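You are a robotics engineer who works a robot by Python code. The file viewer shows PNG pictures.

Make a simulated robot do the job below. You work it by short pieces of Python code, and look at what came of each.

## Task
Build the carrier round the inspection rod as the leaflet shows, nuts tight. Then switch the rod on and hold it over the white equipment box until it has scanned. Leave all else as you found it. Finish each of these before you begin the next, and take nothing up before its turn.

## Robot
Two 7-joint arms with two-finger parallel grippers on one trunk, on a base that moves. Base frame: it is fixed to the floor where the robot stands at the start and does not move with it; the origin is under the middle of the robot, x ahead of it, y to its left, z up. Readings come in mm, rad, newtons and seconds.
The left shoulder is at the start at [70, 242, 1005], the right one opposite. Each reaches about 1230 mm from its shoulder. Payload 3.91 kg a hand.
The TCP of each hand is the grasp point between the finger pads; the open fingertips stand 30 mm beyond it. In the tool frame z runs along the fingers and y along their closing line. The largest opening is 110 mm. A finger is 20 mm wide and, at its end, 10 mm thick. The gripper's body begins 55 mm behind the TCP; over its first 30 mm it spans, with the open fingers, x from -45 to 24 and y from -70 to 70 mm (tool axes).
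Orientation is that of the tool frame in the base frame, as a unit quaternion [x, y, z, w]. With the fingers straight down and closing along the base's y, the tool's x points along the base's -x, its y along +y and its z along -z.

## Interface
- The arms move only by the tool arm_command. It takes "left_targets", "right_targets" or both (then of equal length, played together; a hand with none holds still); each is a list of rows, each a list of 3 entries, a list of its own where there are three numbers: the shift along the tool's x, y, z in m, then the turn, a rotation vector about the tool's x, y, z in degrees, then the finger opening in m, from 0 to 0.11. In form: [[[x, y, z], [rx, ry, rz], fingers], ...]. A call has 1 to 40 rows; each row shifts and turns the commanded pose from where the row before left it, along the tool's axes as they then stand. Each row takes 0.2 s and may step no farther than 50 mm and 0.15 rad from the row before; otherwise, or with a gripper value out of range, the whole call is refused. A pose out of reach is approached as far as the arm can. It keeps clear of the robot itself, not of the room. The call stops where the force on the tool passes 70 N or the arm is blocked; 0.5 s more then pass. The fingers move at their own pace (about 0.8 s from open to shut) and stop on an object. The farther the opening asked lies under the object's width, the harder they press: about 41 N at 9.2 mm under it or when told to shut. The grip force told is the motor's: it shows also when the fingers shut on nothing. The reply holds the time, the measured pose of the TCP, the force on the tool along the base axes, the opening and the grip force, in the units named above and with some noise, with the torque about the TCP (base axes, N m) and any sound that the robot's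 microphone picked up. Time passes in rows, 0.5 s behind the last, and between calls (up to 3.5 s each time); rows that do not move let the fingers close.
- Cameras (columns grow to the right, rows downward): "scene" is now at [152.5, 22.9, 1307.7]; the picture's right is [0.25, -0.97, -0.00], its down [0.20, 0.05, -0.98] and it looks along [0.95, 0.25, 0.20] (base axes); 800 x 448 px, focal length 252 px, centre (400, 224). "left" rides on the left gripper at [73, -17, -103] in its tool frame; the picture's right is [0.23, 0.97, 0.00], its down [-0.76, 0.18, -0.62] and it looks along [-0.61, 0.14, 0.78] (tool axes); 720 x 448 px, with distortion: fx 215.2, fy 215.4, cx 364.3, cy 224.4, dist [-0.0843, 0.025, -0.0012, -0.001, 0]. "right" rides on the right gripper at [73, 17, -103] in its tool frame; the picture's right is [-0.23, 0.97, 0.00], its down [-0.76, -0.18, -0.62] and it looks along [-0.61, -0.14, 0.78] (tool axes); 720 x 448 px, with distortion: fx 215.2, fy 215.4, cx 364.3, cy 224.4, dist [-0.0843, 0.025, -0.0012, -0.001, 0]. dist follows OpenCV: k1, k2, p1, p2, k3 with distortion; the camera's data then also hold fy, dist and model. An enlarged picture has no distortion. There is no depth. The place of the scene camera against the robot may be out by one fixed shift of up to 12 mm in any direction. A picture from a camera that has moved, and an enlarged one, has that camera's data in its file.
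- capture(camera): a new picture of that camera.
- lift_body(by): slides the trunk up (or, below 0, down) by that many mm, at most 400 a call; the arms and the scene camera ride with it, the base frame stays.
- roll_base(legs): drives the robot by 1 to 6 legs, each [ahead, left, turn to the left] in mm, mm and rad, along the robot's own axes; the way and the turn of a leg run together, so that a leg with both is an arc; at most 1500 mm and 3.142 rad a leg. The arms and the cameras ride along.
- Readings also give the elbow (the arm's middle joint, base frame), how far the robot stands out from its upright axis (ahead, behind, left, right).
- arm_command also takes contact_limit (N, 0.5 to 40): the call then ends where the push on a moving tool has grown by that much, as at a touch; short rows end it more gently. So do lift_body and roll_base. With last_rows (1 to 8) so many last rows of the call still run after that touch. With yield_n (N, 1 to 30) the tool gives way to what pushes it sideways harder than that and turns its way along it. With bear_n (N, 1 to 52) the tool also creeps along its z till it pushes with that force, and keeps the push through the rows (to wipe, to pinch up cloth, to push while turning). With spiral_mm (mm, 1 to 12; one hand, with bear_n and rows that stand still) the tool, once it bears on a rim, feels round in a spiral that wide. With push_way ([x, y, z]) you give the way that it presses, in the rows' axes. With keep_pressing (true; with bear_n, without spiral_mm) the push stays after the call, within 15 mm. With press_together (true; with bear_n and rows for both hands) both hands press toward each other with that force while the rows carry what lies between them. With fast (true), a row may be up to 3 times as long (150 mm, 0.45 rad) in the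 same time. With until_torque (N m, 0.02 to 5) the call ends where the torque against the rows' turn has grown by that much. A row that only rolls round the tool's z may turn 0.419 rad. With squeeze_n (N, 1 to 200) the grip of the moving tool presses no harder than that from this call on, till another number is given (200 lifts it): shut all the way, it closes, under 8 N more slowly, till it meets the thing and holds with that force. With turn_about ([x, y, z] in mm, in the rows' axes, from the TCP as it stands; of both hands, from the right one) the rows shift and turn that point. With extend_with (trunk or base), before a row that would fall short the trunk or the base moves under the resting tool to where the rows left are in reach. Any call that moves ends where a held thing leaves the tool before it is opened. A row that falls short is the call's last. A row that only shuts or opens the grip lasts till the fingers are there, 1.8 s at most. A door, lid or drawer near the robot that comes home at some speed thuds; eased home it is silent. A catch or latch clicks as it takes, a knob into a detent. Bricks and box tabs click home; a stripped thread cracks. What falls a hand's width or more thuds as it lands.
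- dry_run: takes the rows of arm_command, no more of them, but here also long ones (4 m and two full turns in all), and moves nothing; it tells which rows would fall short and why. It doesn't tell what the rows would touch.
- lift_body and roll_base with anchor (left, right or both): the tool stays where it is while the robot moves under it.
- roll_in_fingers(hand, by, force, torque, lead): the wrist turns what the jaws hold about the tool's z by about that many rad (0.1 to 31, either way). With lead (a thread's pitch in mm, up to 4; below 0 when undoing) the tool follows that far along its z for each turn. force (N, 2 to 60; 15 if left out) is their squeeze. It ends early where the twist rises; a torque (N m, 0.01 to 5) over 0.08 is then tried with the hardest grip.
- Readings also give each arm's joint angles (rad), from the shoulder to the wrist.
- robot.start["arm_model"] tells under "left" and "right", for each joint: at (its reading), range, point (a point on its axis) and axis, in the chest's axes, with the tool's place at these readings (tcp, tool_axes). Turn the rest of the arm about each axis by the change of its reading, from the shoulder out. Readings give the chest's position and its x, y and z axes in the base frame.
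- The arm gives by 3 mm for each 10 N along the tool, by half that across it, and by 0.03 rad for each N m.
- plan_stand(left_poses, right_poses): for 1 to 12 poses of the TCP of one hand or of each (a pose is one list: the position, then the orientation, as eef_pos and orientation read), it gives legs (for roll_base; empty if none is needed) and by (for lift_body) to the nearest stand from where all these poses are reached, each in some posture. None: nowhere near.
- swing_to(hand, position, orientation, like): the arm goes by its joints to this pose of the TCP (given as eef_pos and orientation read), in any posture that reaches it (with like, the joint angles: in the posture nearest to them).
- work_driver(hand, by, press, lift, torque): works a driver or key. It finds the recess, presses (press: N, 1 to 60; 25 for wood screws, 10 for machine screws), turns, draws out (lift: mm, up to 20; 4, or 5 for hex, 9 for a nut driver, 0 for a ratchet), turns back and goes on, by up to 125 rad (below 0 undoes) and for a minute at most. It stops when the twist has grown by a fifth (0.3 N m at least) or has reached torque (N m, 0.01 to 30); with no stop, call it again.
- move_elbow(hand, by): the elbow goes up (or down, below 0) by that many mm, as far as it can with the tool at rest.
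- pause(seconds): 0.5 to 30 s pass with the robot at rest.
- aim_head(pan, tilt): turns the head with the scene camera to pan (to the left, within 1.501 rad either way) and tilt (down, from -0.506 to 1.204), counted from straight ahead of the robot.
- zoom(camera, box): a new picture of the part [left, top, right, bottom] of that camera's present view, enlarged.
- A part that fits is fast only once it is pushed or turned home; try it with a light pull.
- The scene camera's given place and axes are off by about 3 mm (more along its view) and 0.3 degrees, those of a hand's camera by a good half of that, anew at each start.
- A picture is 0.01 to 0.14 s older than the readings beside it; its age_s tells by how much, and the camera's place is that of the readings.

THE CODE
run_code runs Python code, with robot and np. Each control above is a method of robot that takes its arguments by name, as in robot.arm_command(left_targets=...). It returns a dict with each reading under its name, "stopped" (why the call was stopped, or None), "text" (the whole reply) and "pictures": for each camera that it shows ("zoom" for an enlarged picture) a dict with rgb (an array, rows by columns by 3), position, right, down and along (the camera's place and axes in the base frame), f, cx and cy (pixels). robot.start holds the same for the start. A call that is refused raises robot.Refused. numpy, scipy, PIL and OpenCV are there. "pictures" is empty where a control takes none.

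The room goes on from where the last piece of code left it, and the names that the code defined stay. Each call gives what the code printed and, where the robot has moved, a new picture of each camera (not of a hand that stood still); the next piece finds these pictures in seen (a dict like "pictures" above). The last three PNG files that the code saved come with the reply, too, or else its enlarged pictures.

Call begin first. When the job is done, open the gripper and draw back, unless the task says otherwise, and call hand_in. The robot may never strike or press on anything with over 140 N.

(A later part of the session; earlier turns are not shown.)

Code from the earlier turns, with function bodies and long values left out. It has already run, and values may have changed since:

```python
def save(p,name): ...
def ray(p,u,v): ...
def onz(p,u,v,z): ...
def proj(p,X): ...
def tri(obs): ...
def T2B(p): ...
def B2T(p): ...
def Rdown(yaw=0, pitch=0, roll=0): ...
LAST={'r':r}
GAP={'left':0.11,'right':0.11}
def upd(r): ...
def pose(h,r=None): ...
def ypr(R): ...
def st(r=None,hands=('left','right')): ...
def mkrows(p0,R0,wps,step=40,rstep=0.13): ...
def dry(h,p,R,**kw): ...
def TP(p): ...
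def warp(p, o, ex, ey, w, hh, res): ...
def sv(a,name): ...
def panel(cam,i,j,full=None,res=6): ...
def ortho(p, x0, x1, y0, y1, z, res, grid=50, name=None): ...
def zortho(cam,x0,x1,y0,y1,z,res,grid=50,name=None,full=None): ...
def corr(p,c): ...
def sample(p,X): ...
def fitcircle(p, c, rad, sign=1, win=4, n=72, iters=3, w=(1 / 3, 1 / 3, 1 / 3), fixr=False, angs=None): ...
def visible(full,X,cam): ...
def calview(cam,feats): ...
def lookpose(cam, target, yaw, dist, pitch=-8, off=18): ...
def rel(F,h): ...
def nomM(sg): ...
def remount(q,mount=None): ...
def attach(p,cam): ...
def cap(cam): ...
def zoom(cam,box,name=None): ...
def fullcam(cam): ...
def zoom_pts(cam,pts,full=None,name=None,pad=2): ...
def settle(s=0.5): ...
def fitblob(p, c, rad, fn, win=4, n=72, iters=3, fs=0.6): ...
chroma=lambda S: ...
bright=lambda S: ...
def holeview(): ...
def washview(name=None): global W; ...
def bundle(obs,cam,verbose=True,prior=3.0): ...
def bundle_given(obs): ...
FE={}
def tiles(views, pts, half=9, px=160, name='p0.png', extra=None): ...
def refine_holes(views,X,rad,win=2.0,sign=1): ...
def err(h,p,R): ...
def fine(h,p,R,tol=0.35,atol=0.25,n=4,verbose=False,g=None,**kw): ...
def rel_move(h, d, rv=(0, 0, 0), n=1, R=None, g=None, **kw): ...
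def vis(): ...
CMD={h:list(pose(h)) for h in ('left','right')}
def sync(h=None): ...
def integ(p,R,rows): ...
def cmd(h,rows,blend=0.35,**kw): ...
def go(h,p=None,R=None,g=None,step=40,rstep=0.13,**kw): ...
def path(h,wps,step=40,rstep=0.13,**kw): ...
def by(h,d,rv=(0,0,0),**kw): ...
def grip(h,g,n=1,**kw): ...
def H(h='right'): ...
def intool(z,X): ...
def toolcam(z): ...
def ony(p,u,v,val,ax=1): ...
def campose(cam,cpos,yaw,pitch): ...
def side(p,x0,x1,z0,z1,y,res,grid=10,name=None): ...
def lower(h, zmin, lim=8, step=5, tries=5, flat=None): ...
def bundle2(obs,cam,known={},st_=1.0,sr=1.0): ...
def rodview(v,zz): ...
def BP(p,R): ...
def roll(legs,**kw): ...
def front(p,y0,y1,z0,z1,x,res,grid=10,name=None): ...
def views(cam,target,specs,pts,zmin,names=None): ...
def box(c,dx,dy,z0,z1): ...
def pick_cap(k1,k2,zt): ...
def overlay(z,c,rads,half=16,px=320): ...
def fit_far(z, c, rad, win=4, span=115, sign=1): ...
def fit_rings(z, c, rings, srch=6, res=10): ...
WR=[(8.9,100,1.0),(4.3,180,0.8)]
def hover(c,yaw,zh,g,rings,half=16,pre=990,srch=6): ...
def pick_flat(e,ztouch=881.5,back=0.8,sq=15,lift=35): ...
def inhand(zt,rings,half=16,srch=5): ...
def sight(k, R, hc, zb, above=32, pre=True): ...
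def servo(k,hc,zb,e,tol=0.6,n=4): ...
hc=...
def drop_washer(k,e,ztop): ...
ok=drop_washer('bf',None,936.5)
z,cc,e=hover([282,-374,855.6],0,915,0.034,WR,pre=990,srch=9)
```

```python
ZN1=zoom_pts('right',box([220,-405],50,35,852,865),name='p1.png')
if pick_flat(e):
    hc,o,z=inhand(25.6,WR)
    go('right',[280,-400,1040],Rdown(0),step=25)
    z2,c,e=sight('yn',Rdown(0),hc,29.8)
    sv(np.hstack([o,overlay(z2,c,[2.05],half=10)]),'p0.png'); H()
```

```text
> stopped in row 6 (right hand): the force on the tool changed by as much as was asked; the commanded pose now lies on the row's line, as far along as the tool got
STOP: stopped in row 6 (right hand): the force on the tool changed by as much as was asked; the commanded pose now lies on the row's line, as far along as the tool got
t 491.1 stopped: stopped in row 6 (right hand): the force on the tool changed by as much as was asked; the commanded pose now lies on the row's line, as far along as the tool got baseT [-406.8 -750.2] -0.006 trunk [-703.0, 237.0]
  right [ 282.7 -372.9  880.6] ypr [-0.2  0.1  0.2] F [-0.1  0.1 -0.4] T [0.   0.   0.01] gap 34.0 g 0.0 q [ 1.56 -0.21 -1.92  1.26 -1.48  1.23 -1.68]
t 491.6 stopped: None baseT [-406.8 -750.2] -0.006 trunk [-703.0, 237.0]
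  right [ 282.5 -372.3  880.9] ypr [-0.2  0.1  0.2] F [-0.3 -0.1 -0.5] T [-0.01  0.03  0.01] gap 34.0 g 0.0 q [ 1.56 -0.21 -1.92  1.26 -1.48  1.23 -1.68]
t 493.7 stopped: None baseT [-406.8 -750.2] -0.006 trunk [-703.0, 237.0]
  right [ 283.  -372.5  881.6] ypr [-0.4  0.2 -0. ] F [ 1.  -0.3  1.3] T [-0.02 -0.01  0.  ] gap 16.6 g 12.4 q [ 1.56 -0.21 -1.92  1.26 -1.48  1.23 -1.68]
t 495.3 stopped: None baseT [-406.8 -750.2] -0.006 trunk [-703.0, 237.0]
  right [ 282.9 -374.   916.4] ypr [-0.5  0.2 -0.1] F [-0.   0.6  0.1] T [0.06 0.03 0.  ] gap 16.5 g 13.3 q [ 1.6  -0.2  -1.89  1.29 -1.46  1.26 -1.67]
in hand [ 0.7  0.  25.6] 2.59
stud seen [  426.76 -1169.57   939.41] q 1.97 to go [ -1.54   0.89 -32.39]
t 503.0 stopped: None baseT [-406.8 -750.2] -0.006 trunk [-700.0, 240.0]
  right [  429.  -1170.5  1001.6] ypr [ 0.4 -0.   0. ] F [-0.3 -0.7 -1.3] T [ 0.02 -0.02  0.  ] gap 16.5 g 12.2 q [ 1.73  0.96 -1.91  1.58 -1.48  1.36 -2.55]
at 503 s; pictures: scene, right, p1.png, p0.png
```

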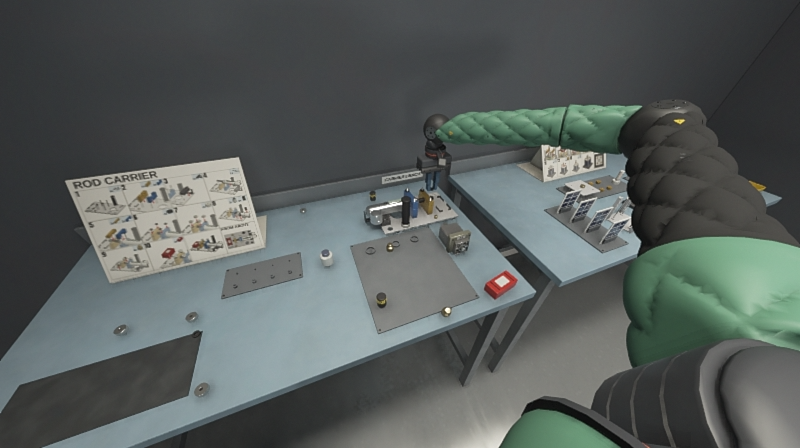

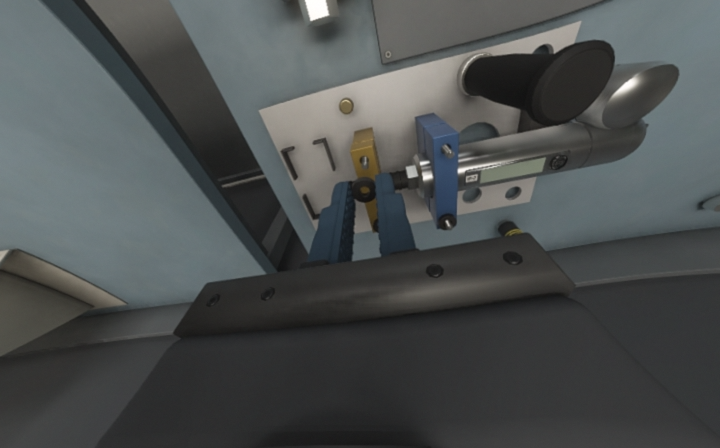

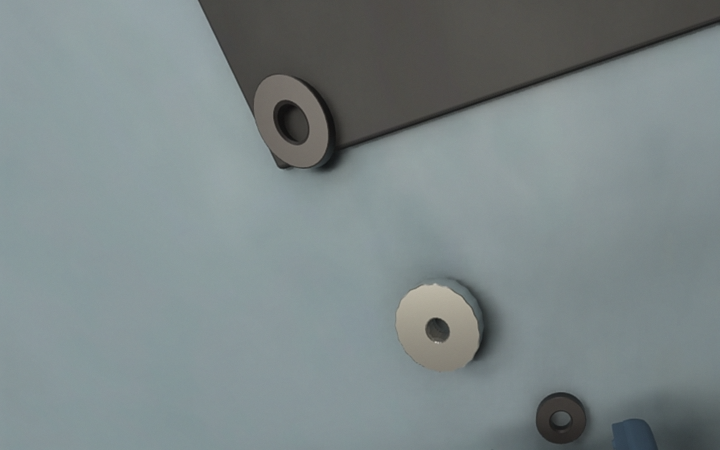

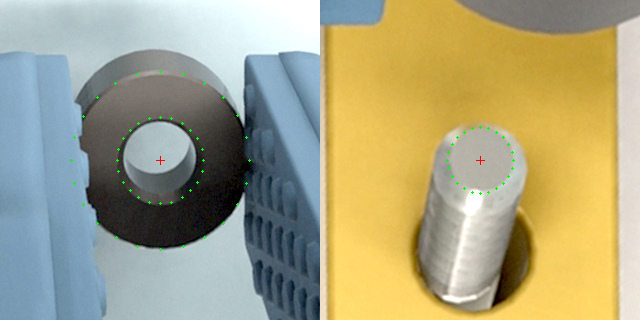

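```python
e=servo('yn',hc,29.8,e,tol=0.7)
ok=drop_washer('yn',e,924.6); print(ok)
z=zoom_pts('right',box(FE['yn'],22,22,925,940),name='p0.png')
if ok:
    by('right',[0,0,65])
    c4=onz(ZN1,291,121,857.3); print(c4, onz(ZN1,437,330,864))
    path('right',[([330,-800,1065],Rdown(0),0.034),([200,-450,1020],Rdown(0),0.034)])
    z,cc,e=hover(c4,0,915,0.034,WR,pre=990,srch=6)
    print('stereo',tri([(ZN1,291,121),(z,*proj(z,cc))]))
    sv(overlay(z,cc,[8.9,4.3]),'p1.png'); H()
```

```text
stud [  427.14 -1168.69   939.41] 1.88 to go [ -0.47   0.25 -32.09]
t 504.9 stopped: None baseT [-406.8 -750.2] -0.006 trunk [-700.0, 240.0]
  right [  426.3 -1170.7   972.7] ypr [ 0.4 -0.1 -0.1] F [0.1 0.1 0. ] T [-0.   -0.02 -0.04] gap 16.5 g 12.6 q [ 1.69  0.96 -1.91  1.58 -1.5   1.32 -2.55]
t 507.0 stopped: None baseT [-406.8 -750.2] -0.006 trunk [-700.0, 240.0]
  right [  427.6 -1169.6   958.1] ypr [ 0.2  0.2 -0.1] F [-1.8 -0.4  0.2] T [-0.02  0.03  0.02] gap 16.2 g 12.7 q [ 1.68  0.95 -1.93  1.58 -1.51  1.3  -2.55]
True
[ 187.065 -420.532  857.3  ] [ 240.68  -402.211  864.   ]
seen [ 188.16 -419.03  857.3 ] q 2.59 in tool [-1.89  2.54 60.89]
stereo (array([ 187.243, -419.147,  859.851]), [0.4, 0.4])
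t 518.2 stopped: None baseT [-406.8 -750.2] -0.006 trunk [-700.0, 240.0]
  right [ 186.6 -421.6  918.2] ypr [-0.2 -0.3  0. ] F [ 0.8 -0.1  0.8] T [ 0.01 -0.01  0.01] gap 34.1 g 0.1 q [ 1.62 -0.1  -1.89  1.6  -1.53  1.24 -1.46]
at 518 s; pictures: scene, right, p0.png, p1.png
```

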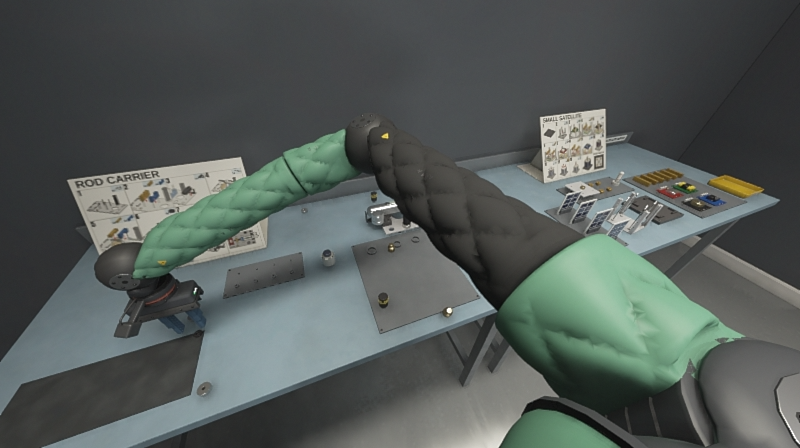

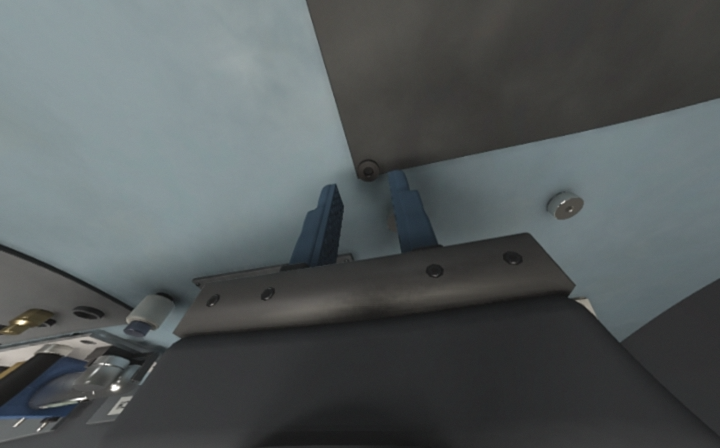

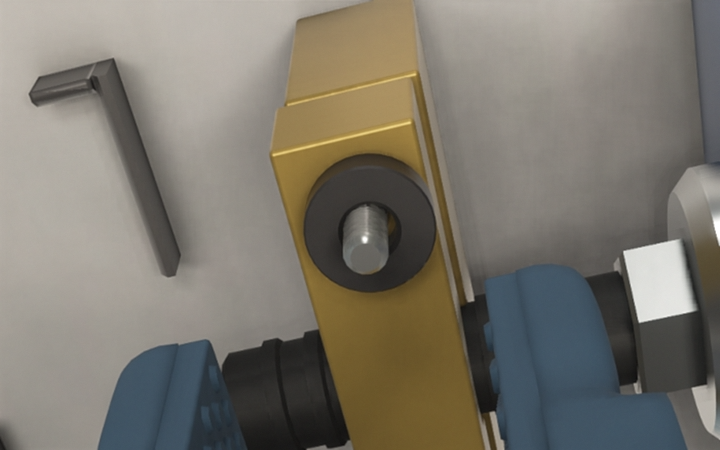

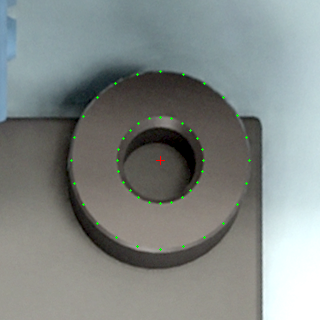

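```python
e[0]+=0.4
if pick_flat(e,ztouch=883.2,back=1.0):
    hc,o,z=inhand(25.8,WR)
    go('right',[190,-430,1040],Rdown(0),step=25)
    z2,c,e=sight('bn',Rdown(0),hc,29.8)
    sv(np.hstack([o,overlay(z2,c,[2.05],half=10)]),'p0.png'); H()
```

```text
> stopped in row 7 (right hand): the force on the tool changed by as much as was asked; the commanded pose now lies on the row's line, as far along as the tool got
STOP: stopped in row 7 (right hand): the force on the tool changed by as much as was asked; the commanded pose now lies on the row's line, as far along as the tool got
t 522.3 stopped: stopped in row 7 (right hand): the force on the tool changed by as much as was asked; the commanded pose now lies on the row's line, as far along as the tool got baseT [-406.8 -750.2] -0.006 trunk [-704.0, 236.0]
  right [ 190.5 -418.1  883.2] ypr [-0.2 -0.3  0. ] F [-0.7  0.2  0.1] T [ 0.02  0.01 -0.04] gap 34.1 g 0.1 q [ 1.58 -0.12 -1.92  1.57 -1.56  1.22 -1.46]
t 522.8 stopped: None baseT [-406.8 -750.2] -0.006 trunk [-704.0, 236.0]
  right [ 187.7 -418.5  884. ] ypr [-0.2 -0.3  0. ] F [-0.4  0.4 -0.1] T [-0.03  0.    0.03] gap 34.1 g 0.1 q [ 1.58 -0.12 -1.92  1.57 -1.56  1.22 -1.46]
t 525.1 stopped: None baseT [-406.8 -750.2] -0.006 trunk [-704.0, 236.0]
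  right [ 187.3 -418.2  884.3] ypr [-0.2 -0.1  0.1] F [ 0.3  0.9 -0.6] T [-0.02  0.    0.03] gap 16.2 g 12.5 q [ 1.58 -0.12 -1.92  1.57 -1.57  1.22 -1.46]
t 526.3 stopped: None baseT [-406.8 -750.2] -0.006 trunk [-704.0, 236.0]
  right [ 189.9 -417.6  918.4] ypr [-0.3 -0.1  0.2] F [ 0.1  0.6 -0.5] T [-0.01 -0.03  0.02] gap 16.1 g 12.2 q [ 1.61 -0.1  -1.88  1.59 -1.54  1.24 -1.46]
in hand [ 1.3 -0.1 25.8] 2.55
stud seen [  425.68 -1104.64   951.07] q 1.85 to go [  0.04  -0.27 -29.73]
t 533.7 stopped: None baseT [-406.8 -750.2] -0.006 trunk [-700.0, 240.0]
  right [  426.9 -1104.3  1010.6] ypr [ 0.2  0.2 -0. ] F [ 0.   0.2 -0.1] T [ 0.01 -0.01  0.01] gap 16.1 g 12.8 q [ 1.72  0.9  -1.87  1.63 -1.5   1.38 -2.44]
at 534 s; pictures: scene, right, p0.png
```

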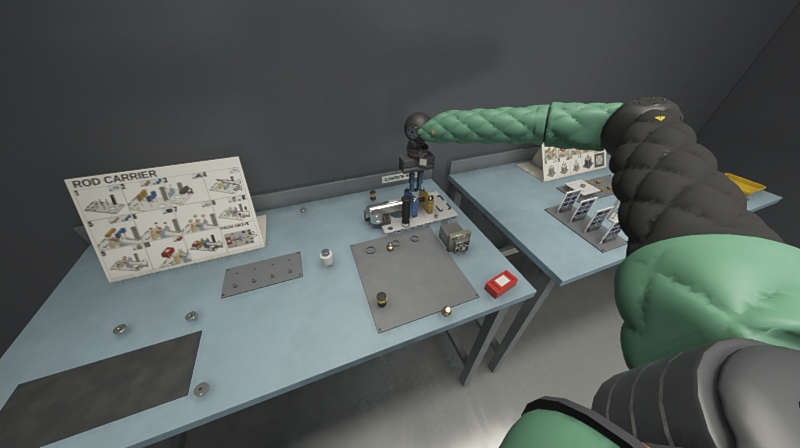

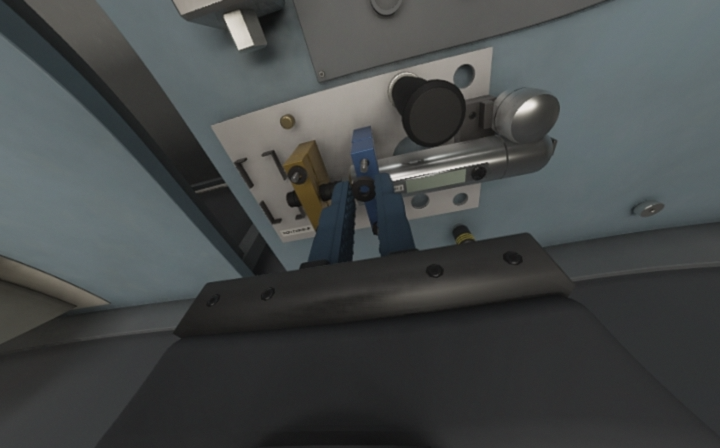

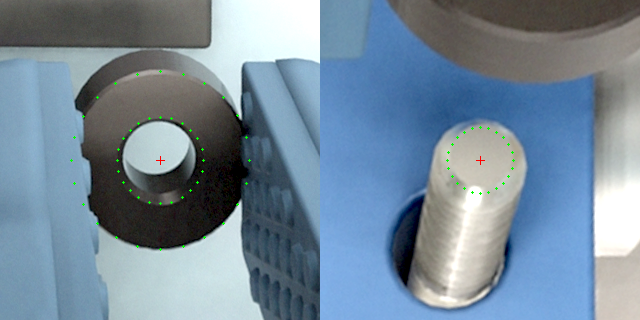

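```python
ok=drop_washer('bn',e,936.5); print(ok)
by('right',[0,0,55]); settle()
_=zortho('right',400,530,-1200,-1075,935,4,0,'p0.png')
if ok:
    pS,RS=campose('right',[60,-402,915],0,40); print(pS)
    path('right',[([330,-800,1070],Rdown(0),0.08),([170,-440,1020],Rdown(0,20),0.08),(pS+[0,0,25],RS,0.08)]); settle(); H()
    ZN2=zoom_pts('right',box([241,-402],18,18,850,868),name='p1.png')
    _=front(ZN2,-422,-382,845,875,241,16,5,'p2.png')
```

```text
t 534.8 stopped: None baseT [-406.8 -750.2] -0.006 trunk [-700.0, 240.0]
  right [  428.1 -1105.4   984.9] ypr [ 0.2  0.2 -0. ] F [ 0.7 -0.6 -0.7] T [-0.   -0.01  0.01] gap 16.1 g 12.4 q [ 1.7   0.89 -1.9   1.62 -1.5   1.33 -2.45]
t 537.2 stopped: None baseT [-406.8 -750.2] -0.006 trunk [-700.0, 240.0]
  right [  426.1 -1105.3   966.5] ypr [ 0.2  0.2 -0. ] F [-0.3 -0.1  0.9] T [-0.02  0.02 -0.02] gap 16.1 g 12.0 q [ 1.68  0.89 -1.9   1.62 -1.52  1.31 -2.44]
True
[ 181.817 -419.38   883.121]
t 546.2 stopped: None baseT [-406.8 -750.2] -0.006 trunk [-700.0, 240.0]
  right [ 180.1 -417.9  907.7] ypr [ 0.  39.9  0. ] F [ 0.5 -0.3  0.7] T [-0.02  0.03 -0.01] gap 79.9 g 0.1 q [ 1.72 -0.23 -2.06  1.78 -2.18  1.38 -0.94]
at 546 s; pictures: scene, right, p0.png, p1.png, p2.png
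```

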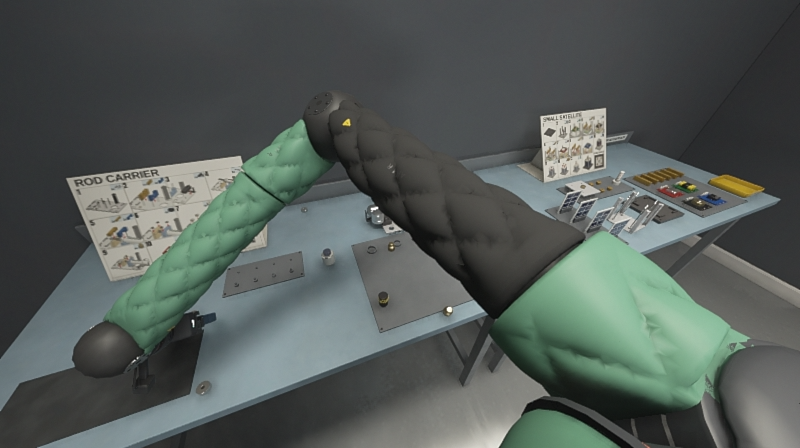

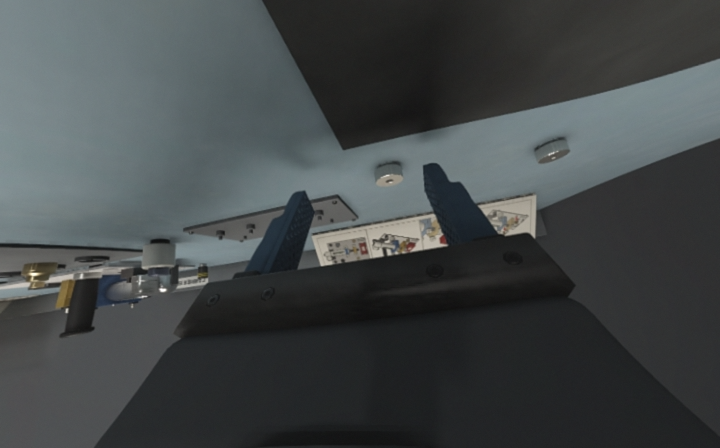

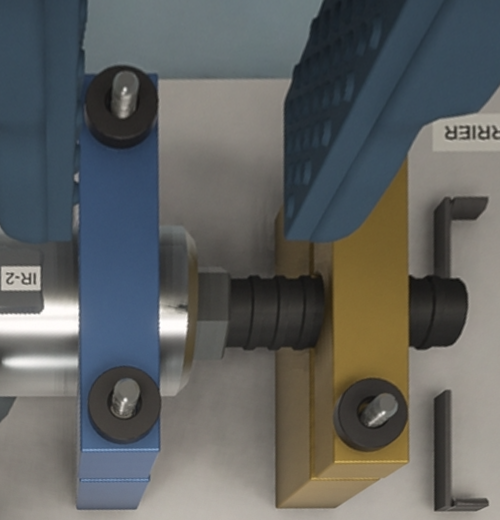

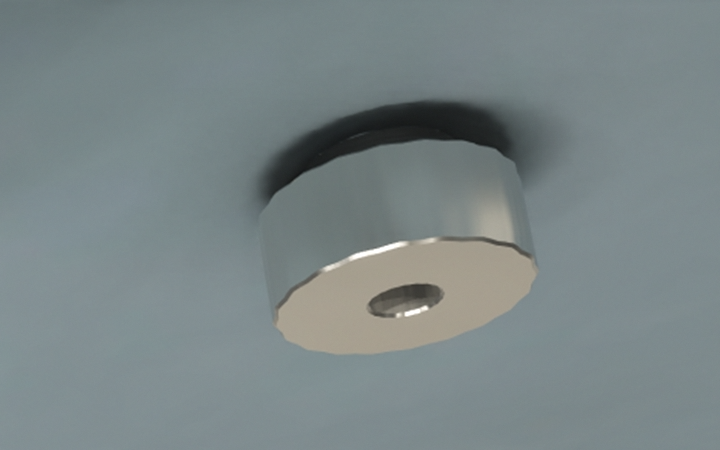

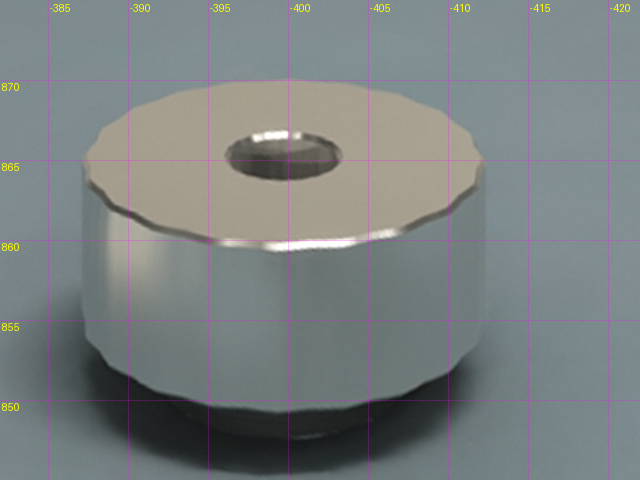

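```python
NR=[(12.3,100,1.0),(3.55,180,1.0)]
print(tri([(ZN1,437,330),(ZN2,406,301)]))
by('right',[0,0,50])
def pick_nut(c,yaw,pre=960,srch=6):
    z,cc,e=hover(c,yaw,922,0.042,NR,pre=pre,srch=srch)
    o1=overlay(z,cc,[12.3,3.55]); R=CMD['right'][1]
    by('right',R@[e[0],e[1],0],blend=0)
    by('right',[0,0,-(e[2]-18.0)],step=8,contact_limit=5,blend=0); H()
    if LAST['r']['stopped']: sv(o1,'p0.png'); return None,o1
    grip('right',0.0,squeeze_n=20); H()
    by('right',[0,0,35],step=10); H()
    hc,o,z=inhand(18.0,NR)
    return hc,np.hstack([o1,o])
hc,o=pick_nut([241,-400,865.2],0)
if hc is not None:
    go('right',[240,-420,1040],Rdown(0),step=25)
    z2,c,e=sight('yf',Rdown(10),hc,32,above=36)
    sv(np.hstack([o,overlay(z2,c,[2.05],half=10)]),'p0.png'); save(z2,'p1.png'); H()
```

```text
(array([ 240.064, -400.591,  866.046]), [0.99, 0.99])
seen [ 241.2 -400.7  865.2] q 3.63 in tool [ 0.89 -0.72 56.8 ]
t 553.2 stopped: None baseT [-406.8 -750.2] -0.006 trunk [-700.0, 240.0]
  right [ 240.8 -401.8  884.1] ypr [-0.1 -0.   0. ] F [ 0.3 -0.1  0.7] T [-0.01 -0.02  0.05] gap 43.5 g 0.0 q [ 1.52 -0.13 -1.85  1.43 -1.58  1.28 -1.58]
t 554.3 stopped: None baseT [-406.8 -750.2] -0.006 trunk [-700.0, 240.0]
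  right [ 240.8 -399.6  883.1] ypr [-0.   0.2 -0.3] F [-0.3 -0.6  0.5] T [-0.05 -0.    0.02] gap 22.4 g 16.8 q [ 1.53 -0.13 -1.86  1.43 -1.59  1.29 -1.57]
t 555.5 stopped: None baseT [-406.8 -750.2] -0.006 trunk [-700.0, 240.0]
  right [ 240.4 -400.9  917.6] ypr [-0.   0.2 -0.3] F [-0.1  0.1 -0.8] T [ 0.    0.01 -0.02] gap 22.4 g 16.4 q [ 1.56 -0.12 -1.83  1.45 -1.56  1.32 -1.57]
in hand [-0.3  0.1 18. ] 2.49
stud seen [  498.76 -1169.71   939.3 ] q 2.07 to go [  0.57  -0.39 -36.2 ]
t 563.6 stopped: None baseT [-406.8 -750.2] -0.006 trunk [-700.0, 240.0]
  right [  498.  -1169.4  1007.5] ypr [ 9.8 -0.1 -0.1] F [-0.4  0.5 -0.5] T [ 0.    0.02 -0.02] gap 22.4 g 16.3 q [ 1.64  0.86 -1.79  1.38 -1.49  1.42 -2.81]
at 564 s; pictures: scene, right, p0.png, p1.png
```

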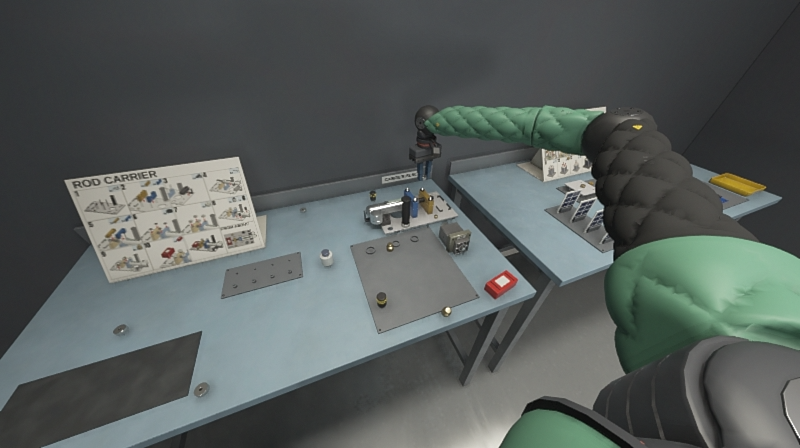

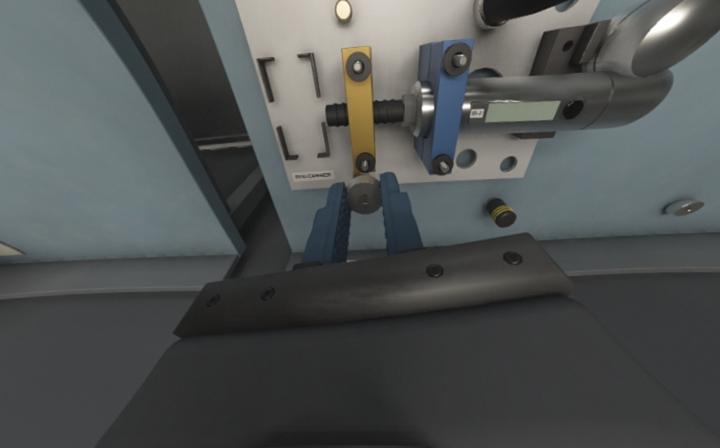

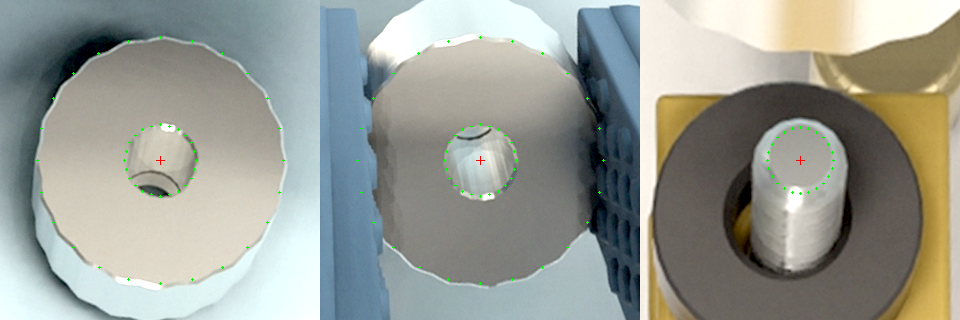

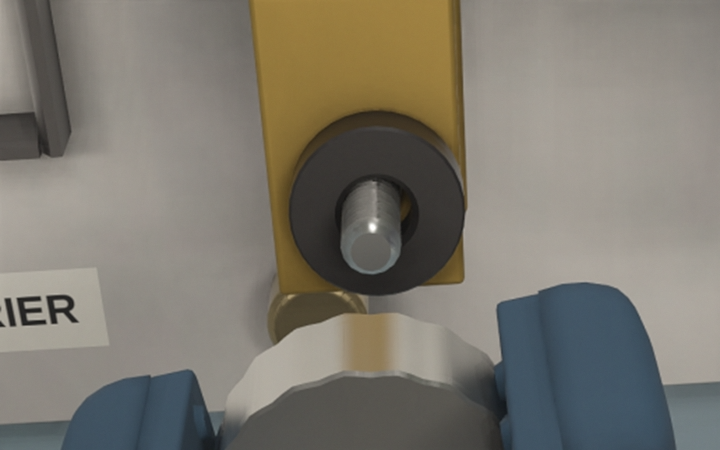

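```python
by('right',[e[0]*0.7,e[1]*0.7,e[2]+4],step=10,blend=0); H()
by('right',[0,0,-14],step=1.5,contact_limit=4.5,blend=0); H()
print('nut bottom below tip by',FE['yf'][2]-(pose('right')[0][2]-32))
print(LAST['r']['text'])
z=zoom_pts('right',box(FE['yf'],22,22,925,955),name='p0.png')
```

```text
t 564.7 stopped: None baseT [-406.8 -750.2] -0.006 trunk [-700.0, 240.0]
  right [  498.1 -1169.4   975.1] ypr [ 9.8 -0.   0. ] F [0.9 0.9 0.2] T [ 0.01  0.01 -0.04] gap 22.4 g 16.7 q [ 1.61  0.85 -1.79  1.37 -1.51  1.38 -2.81]
  > stopped in row 9 (right hand): the force on the tool changed by as much as was asked; the commanded pose now lies on the row's line, as far along as the tool got
STOP: stopped in row 9 (right hand): the force on the tool changed by as much as was asked; the commanded pose now lies on the row's line, as far along as the tool got
t 567.0 stopped: stopped in row 9 (right hand): the force on the tool changed by as much as was asked; the commanded pose now lies on the row's line, as far along as the tool got baseT [-406.8 -750.2] -0.006 trunk [-701.0, 239.0]
  right [  497.  -1169.8   965.3] ypr [ 9.8 -0.1 -0.1] F [ 0.4 -0.9  1.6] T [ 0.02 -0.02 -0.03] gap 22.4 g 16.6 q [ 1.6   0.85 -1.79  1.37 -1.52  1.37 -2.81]
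nut bottom below tip by 6.0
time: 567.0
left_eef_pos: [2039.4, -2748.2, 1149.1]
left_orientation: [0.654, 0.756, -0.001, -0.004]
left_ft_force: [0.6, 0.1, 0.3]
left_wrist_torque: [0.02, -0.01, 0.0]
left_finger_gap: 110.2
left_grasp_force: 0.0
left_joint angles: [1.796, 1.822, -1.569, 2.072, -1.511, 1.785, -2.878]
left_elbow: [2056.5, -2249.0, 1236.0]
right_eef_pos: [1003.5, -3340.5, 965.3]
right_orientation: [0.587, 0.809, 0.0, -0.001]
right_ft_force: [-0.8, -0.5, 1.6]
right_wrist_torque: [-0.02, -0.02, -0.03]
right_finger_gap: 22.4
right_grasp_force: 16.6
right_joint angles: [1.595, 0.852, -1.792, 1.367, -1.515, 1.368, -2.81]
right_elbow: [734.4, -2917.6, 1257.8]
right joints allow a turn about the tool's z of: [5.76, -0.175]
trunk travel left (down, up): [-701.0, 239.0]
robot x, y, heading: [1289.2, -2385.9, -1.433]
stands out: [967.0, 270.0, 850.0, 711.0]
chest position: [1295.7, -2392.9, 1255.3]
chest axes: [[0.1379, -0.9904, -0.0071], [0.9904, 0.1379, -0.0016], [0.0025, -0.0068, 1.0]]
head pan, tilt: [-0.353, 0.698]
stopped in row 9 (right hand): the force on the tool changed by as much as was asked; the commanded pose now lies on the row's line, as far along as the tool got
at 567 s; pictures: scene, right, p0.png
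```

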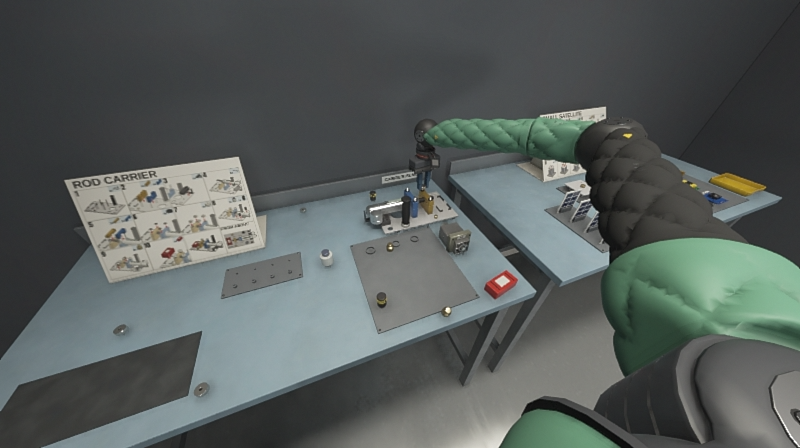

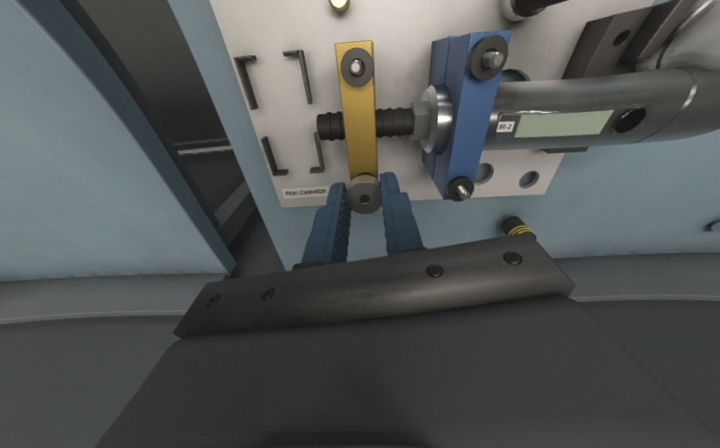

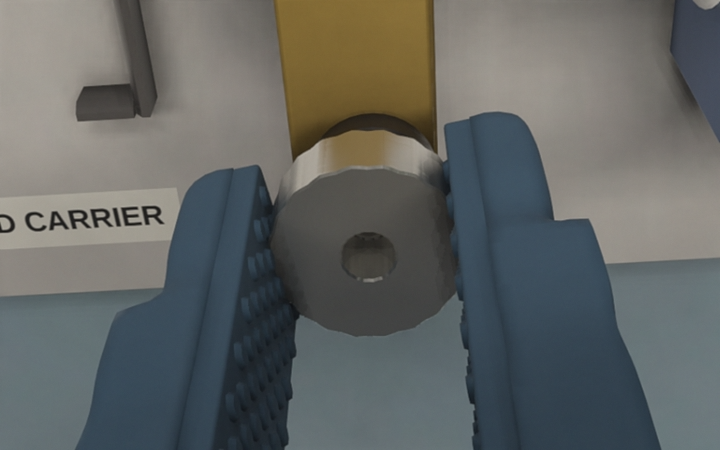

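```python
def extra(r):
    for line in r['text'].split('\n'):
        if not line.startswith(('time','left_','right_','trunk tr','robot x','stands','chest','head','left joints')): print('  >',line)
def spin(byrad,torque=0.4,force=15,lead=1.0):
    r=upd(robot.roll_in_fingers(hand='right',by=byrad,force=force,torque=torque,lead=lead)); sync('right')
    GAP['right']=r['right_finger_gap']/1000; extra(r); H(); print({k:v for k,v in r.items() if k not in robot.start and k!='text'})
    return r
r=spin(14)
z=zoom_pts('right',box(FE['yf'],25,25,925,955),name='p0.png')
```

```text
> fingers rolled: 13.998
  > strokes: 5
t 605.4 stopped: None baseT [-406.8 -750.2] -0.006 trunk [-701.0, 239.0]
  right [  497.7 -1168.4   963.4] ypr [107.7  -0.1  -0.4] F [-0.   0.6  0.7] T [ 0.    0.02 -0.03] gap 35.6 g 0.1 q [ 1.27  0.84 -1.26  1.37 -1.78  1.6   1.75]
{'left_mean force': [-0.23, -0.34, -0.14], 'right_mean force': [-0.3, 0.71, 0.16], 'fingers rolled': 13.998, 'strokes': 5}
at 605 s; pictures: scene, right, p0.png
```

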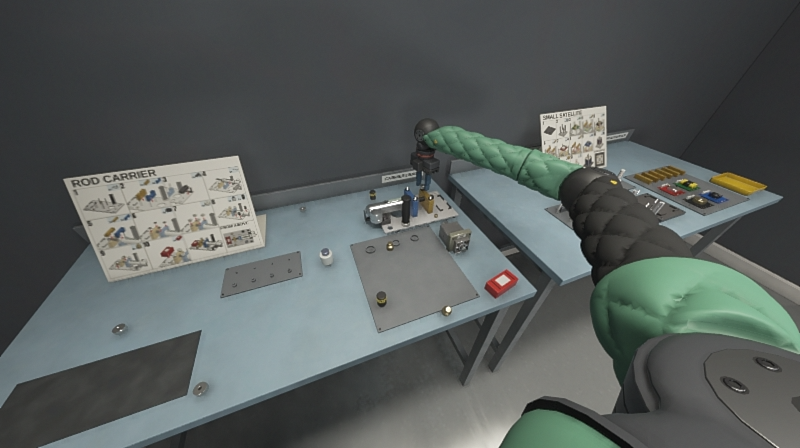

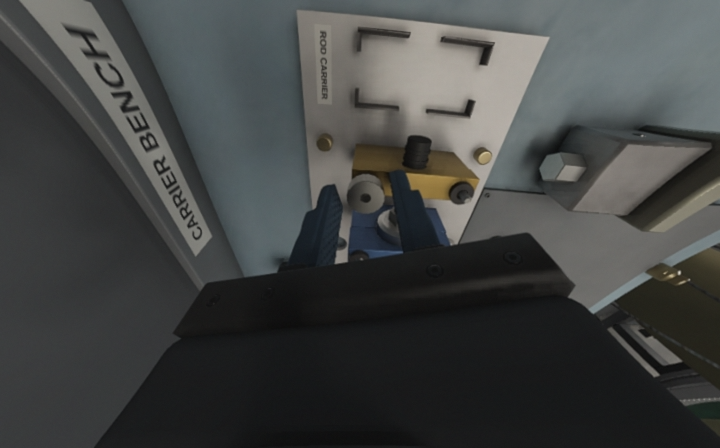

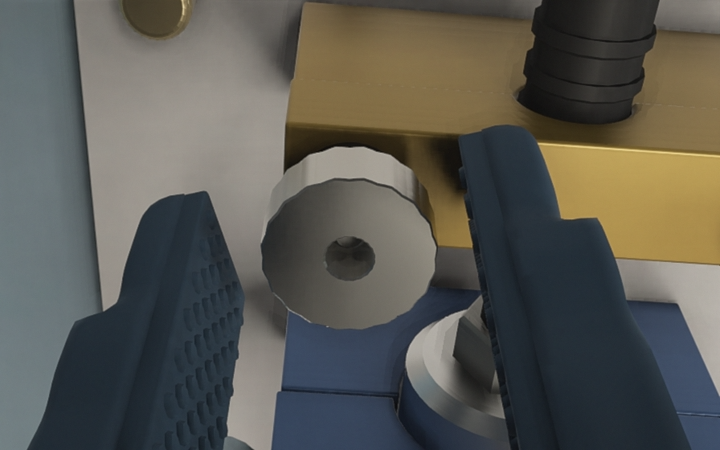

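```python
print('elbow',B2T(LAST['r']['right_elbow']))
def nut_top(k,z):
    s=FE[k]; c,qq=fit_rings(z,[s[0],s[1],pose('right')[0][2]-18],NR,srch=5)
    o,d=ray(z,*proj(z,c)); t=((s[:2]+[0.6,0]-o[:2])@d[:2])/(d[:2]@d[:2]); X=o+t*d
    print('nut top on stud axis',X.round(2),'q',round(qq,2)); return X
nut_top('yf',z)
r=spin(31)
print('elbow',B2T(LAST['r']['right_elbow']))
z=zoom_pts('right',box(FE['yf'],25,25,925,955),name='p0.png'); nut_top('yf',z)
```

```text
elbow [   32.351 -1373.209  1149.7  ]
nut top on stud axis [  497.36 -1169.62   947.3 ] q 3.82
  > fingers rolled: 10.891
  > strokes: 7
  > stopped: it turns too hard, or the strokes slip, at about 0.35 N m
t 669.5 stopped: it turns too hard, or the strokes slip, at about 0.35 N m baseT [-406.8 -750.2] -0.006 trunk [-697.0, 243.0]
  right [  496.8 -1169.5   961.3] ypr [163.7  -0.3   0.2] F [0.3 0.6 0.4] T [-0.01 -0.01 -0.02] gap 35.7 g 0.0 q [ 1.21  0.83 -1.16  1.37 -1.84  1.65  0.76]
{'left_mean force': [-0.03, 0.03, 0.06], 'right_mean force': [-0.36, -0.27, 0.28], 'fingers rolled': 10.891, 'strokes': 7}
elbow [   28.784 -1367.842  1125.5  ]
nut top on stud axis [  497.93 -1170.51   944.54] q 4.29
at 670 s; pictures: scene, right, p0.png
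```

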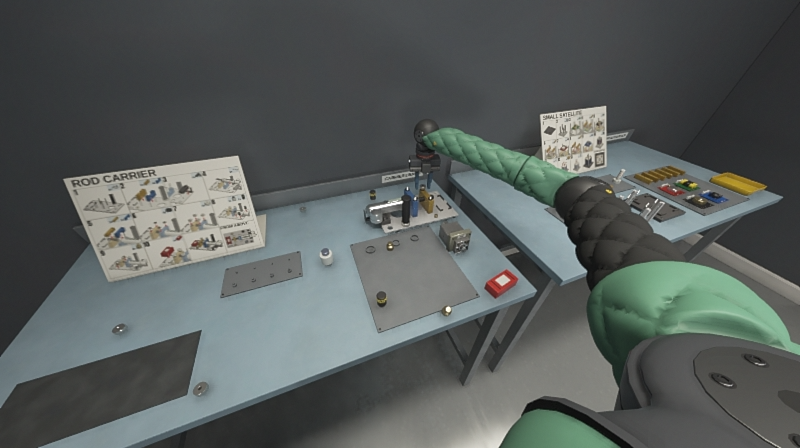

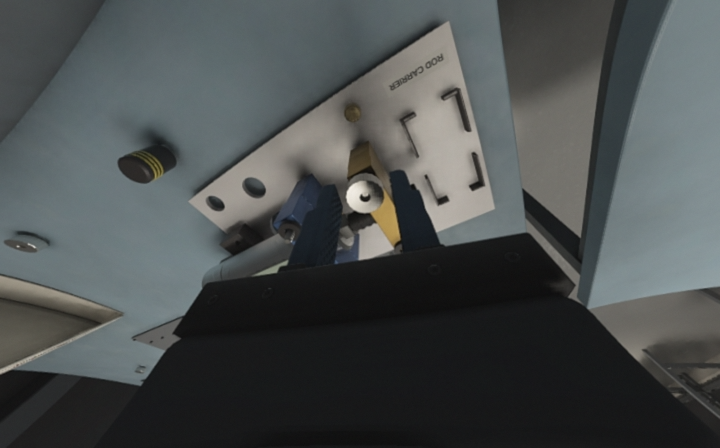

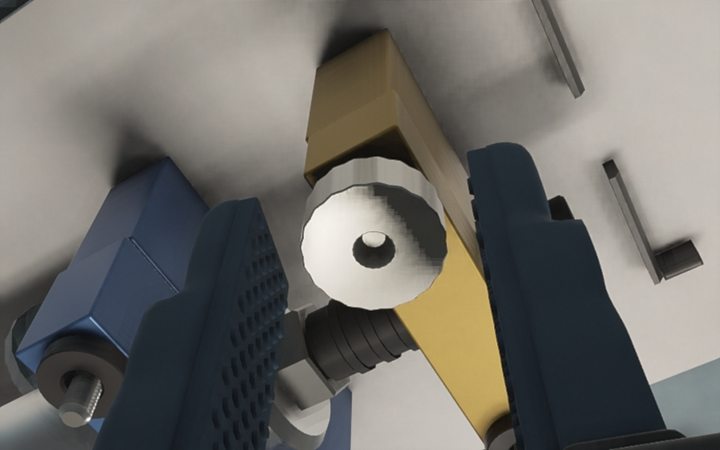

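```python
by('right',[0,0,70],step=20)
r=upd(robot.move_elbow(hand='right',by=200)); sync('right'); H(); print('elbow',B2T(r['right_elbow']))
def tail_view(zc=965,xc=462):
    pS,RS=campose('right',[xc,-1385,zc],90,50)
    path('right',[([480,-1230,1070],Rdown(-225),0.11),([480,-1270,1060],Rdown(-270,30),0.11),(pS+[0,0,30],RS,0.11),(pS,RS,0.11)]); settle(); H()
    return zoom_pts('right',[[x,y,zz] for x in (405,520) for y in (-1160,-1180) for zz in (905,965)])
zr=tail_view()
_=side(zr,405,520,905,970,-1169.6,9,10,'p1.png')
```

```text
t 673.2 stopped: None baseT [-406.8 -750.2] -0.006 trunk [-697.0, 243.0]
  right [  499.2 -1169.4  1031.7] ypr [163.6  -0.3   0.2] F [-0.  -0.7 -0.4] T [-0.   -0.03  0.02] gap 35.7 g 0.0 q [ 1.87  0.81 -2.11  1.38 -1.31  1.29  0.76]
elbow [   43.606 -1359.682  1357.3  ]
t 677.4 stopped: None baseT [-406.8 -750.2] -0.006 trunk [-697.0, 243.0]
  right [  478.4 -1260.4   952. ] ypr [90.4 50.1  0. ] F [0.8 0.2 0.6] T [ 0.01 -0.01 -0.01] gap 109.5 g 0.0 q [ 1.55  0.96 -1.92  1.09 -0.49  1.29  1.36]
at 677 s; pictures: scene, right, p1.png
```

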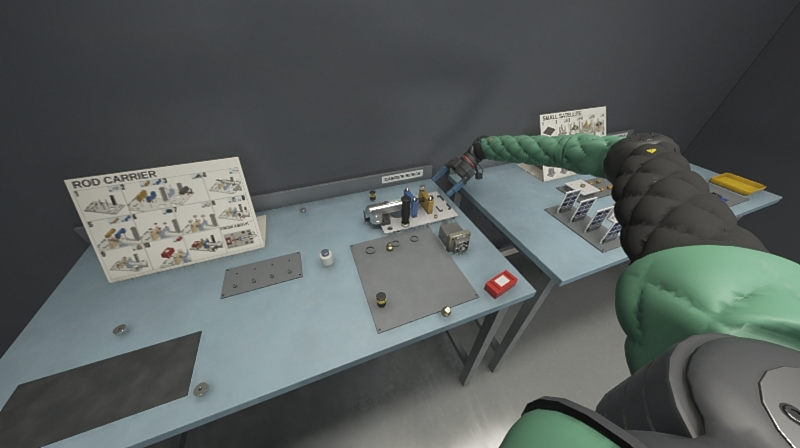

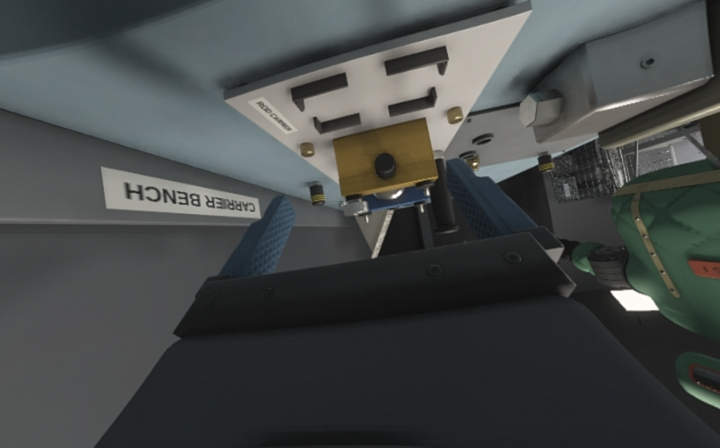

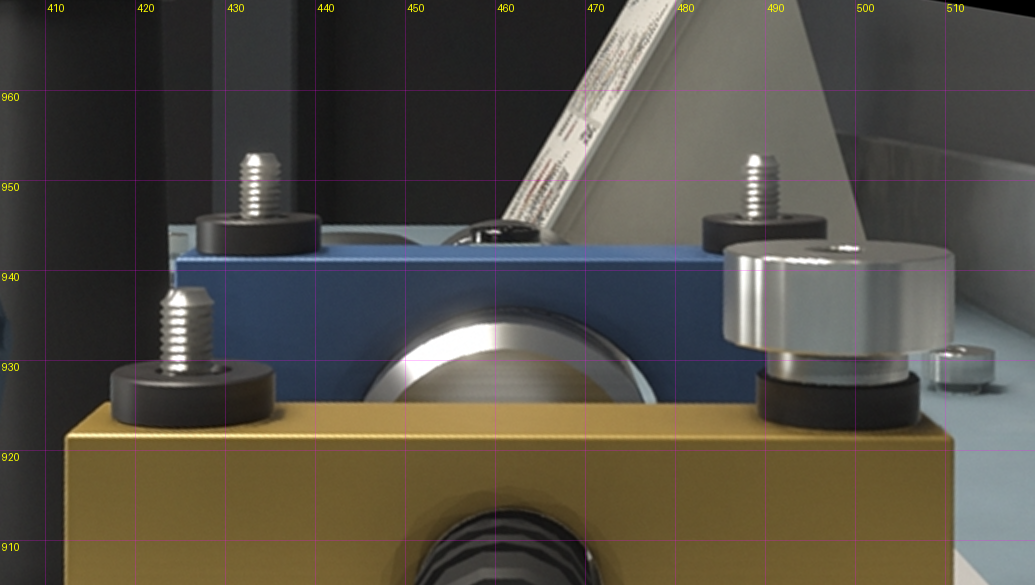

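```python
path('right',[([480,-1270,1060],Rdown(-270,30),0.042),([440,-1150,1075],Rdown(-180),0.042),([250,-800,1065],Rdown(-60),0.042),([60,-480,1020],Rdown(0),0.042)])
hc,o=pick_nut([45,-458,865.2],0,srch=9)
if hc is not None:
    go('right',[60,-470,1040],Rdown(0),step=25)
    z2,c,e=sight('yn',Rdown(10),hc,32,above=36)
    sv(np.hstack([o,overlay(z2,c,[2.05],half=10)]),'p0.png'); H()
```

```text
seen [  44.6 -459.6  865.2] q 4.04 in tool [-0.27 -0.4  59.7 ]
  > stopped in row 6 (right hand): the force on the tool changed by as much as was asked; the commanded pose now lies on the row's line, as far along as the tool got
STOP: stopped in row 6 (right hand): the force on the tool changed by as much as was asked; the commanded pose now lies on the row's line, as far along as the tool got
t 692.0 stopped: stopped in row 6 (right hand): the force on the tool changed by as much as was asked; the commanded pose now lies on the row's line, as far along as the tool got baseT [-406.8 -750.2] -0.006 trunk [-700.0, 240.0]
  right [  46.3 -458.7  882.1] ypr [ 0.1 -0.1  0.1] F [ 0.4 -2.1  2.6] T [ 0.04 -0.03 -0.01] gap 42.1 g 0.0 q [ 1.63 -0.11 -1.96  1.89 -1.65  1.17 -1.14]
at 692 s; pictures: scene, right, p0.png
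```

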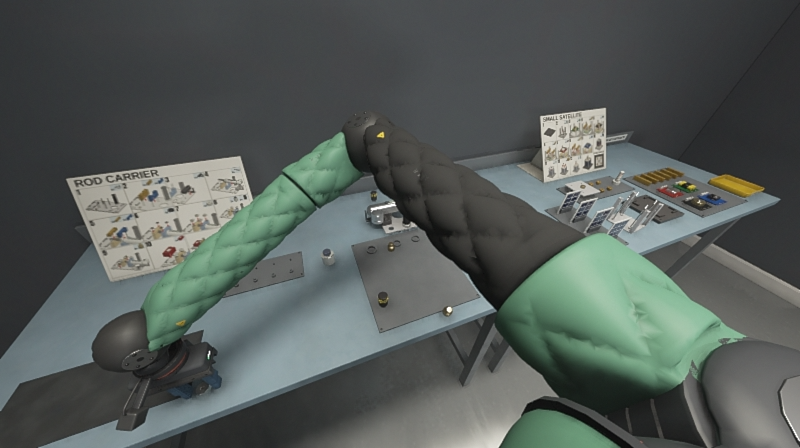

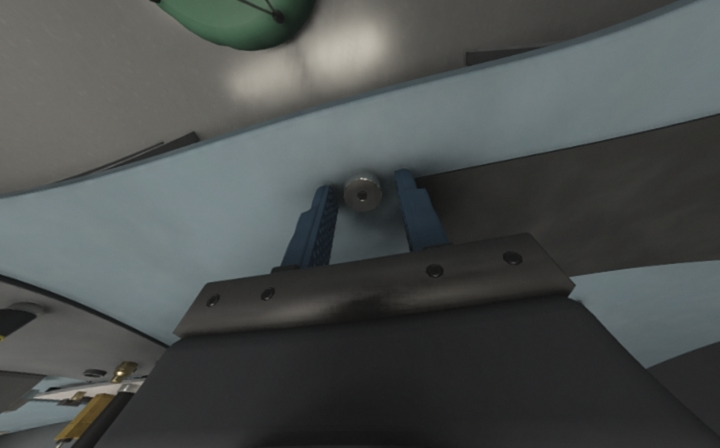

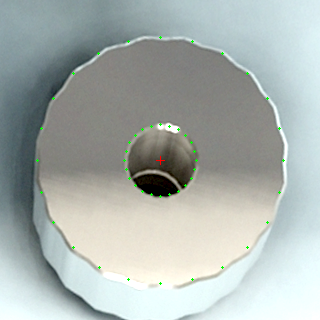

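```python
by('right',[0,0,2.2],blend=0); H()
zt=pose('right')[0][2]-865.2; print(zt)
grip('right',0.0,squeeze_n=20); H()
by('right',[0,0,35],step=10); H()
hc,o,z=inhand(zt,NR)
go('right',[60,-470,1040],Rdown(0),step=25)
z2,c,e=sight('yn',Rdown(10),hc,zt+14,above=36)
sv(np.hstack([o,overlay(z2,c,[2.05],half=10)]),'p0.png'); H()
```

```text
t 692.6 stopped: None baseT [-406.8 -750.2] -0.006 trunk [-700.0, 240.0]
  right [  44.6 -458.   884.8] ypr [ 0.1 -0.2  0. ] F [0.2 0.6 0.2] T [-0.02 -0.04  0.02] gap 42.7 g 0.0 q [ 1.63 -0.11 -1.96  1.89 -1.65  1.17 -1.14]
19.59999999999991
t 693.9 stopped: None baseT [-406.8 -750.2] -0.006 trunk [-700.0, 240.0]
  right [  46.2 -459.1  885.4] ypr [ 0.1 -0.1  0.2] F [ 0.6 -0.1 -0.7] T [-0.01 -0.06 -0.01] gap 24.4 g 18.9 q [ 1.63 -0.11 -1.96  1.89 -1.65  1.17 -1.14]
t 695.2 stopped: None baseT [-406.8 -750.2] -0.006 trunk [-700.0, 240.0]
  right [  46.2 -457.6  919. ] ypr [ 0.1 -0.1  0.2] F [ 1.   0.4 -1.6] T [-0.02  0.03  0.  ] gap 24.4 g 19.0 q [ 1.67 -0.09 -1.92  1.91 -1.61  1.2  -1.15]
in hand [ 2.   0.1 19.6] 3.13
stud seen [  423.95 -1169.75   939.41] q 2.2 to go [  1.04  -0.07 -36.48]
t 703.4 stopped: None baseT [-406.8 -750.2] -0.006 trunk [-700.0, 240.0]
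  right [  424.8 -1169.4  1009.5] ypr [ 9.8  0.2 -0. ] F [ 0.2 -0.  -0.4] T [-0.   -0.01  0.  ] gap 24.4 g 19.4 q [ 1.73  0.96 -1.9   1.59 -1.48  1.37 -2.71]
at 703 s; pictures: scene, right, p0.png
```

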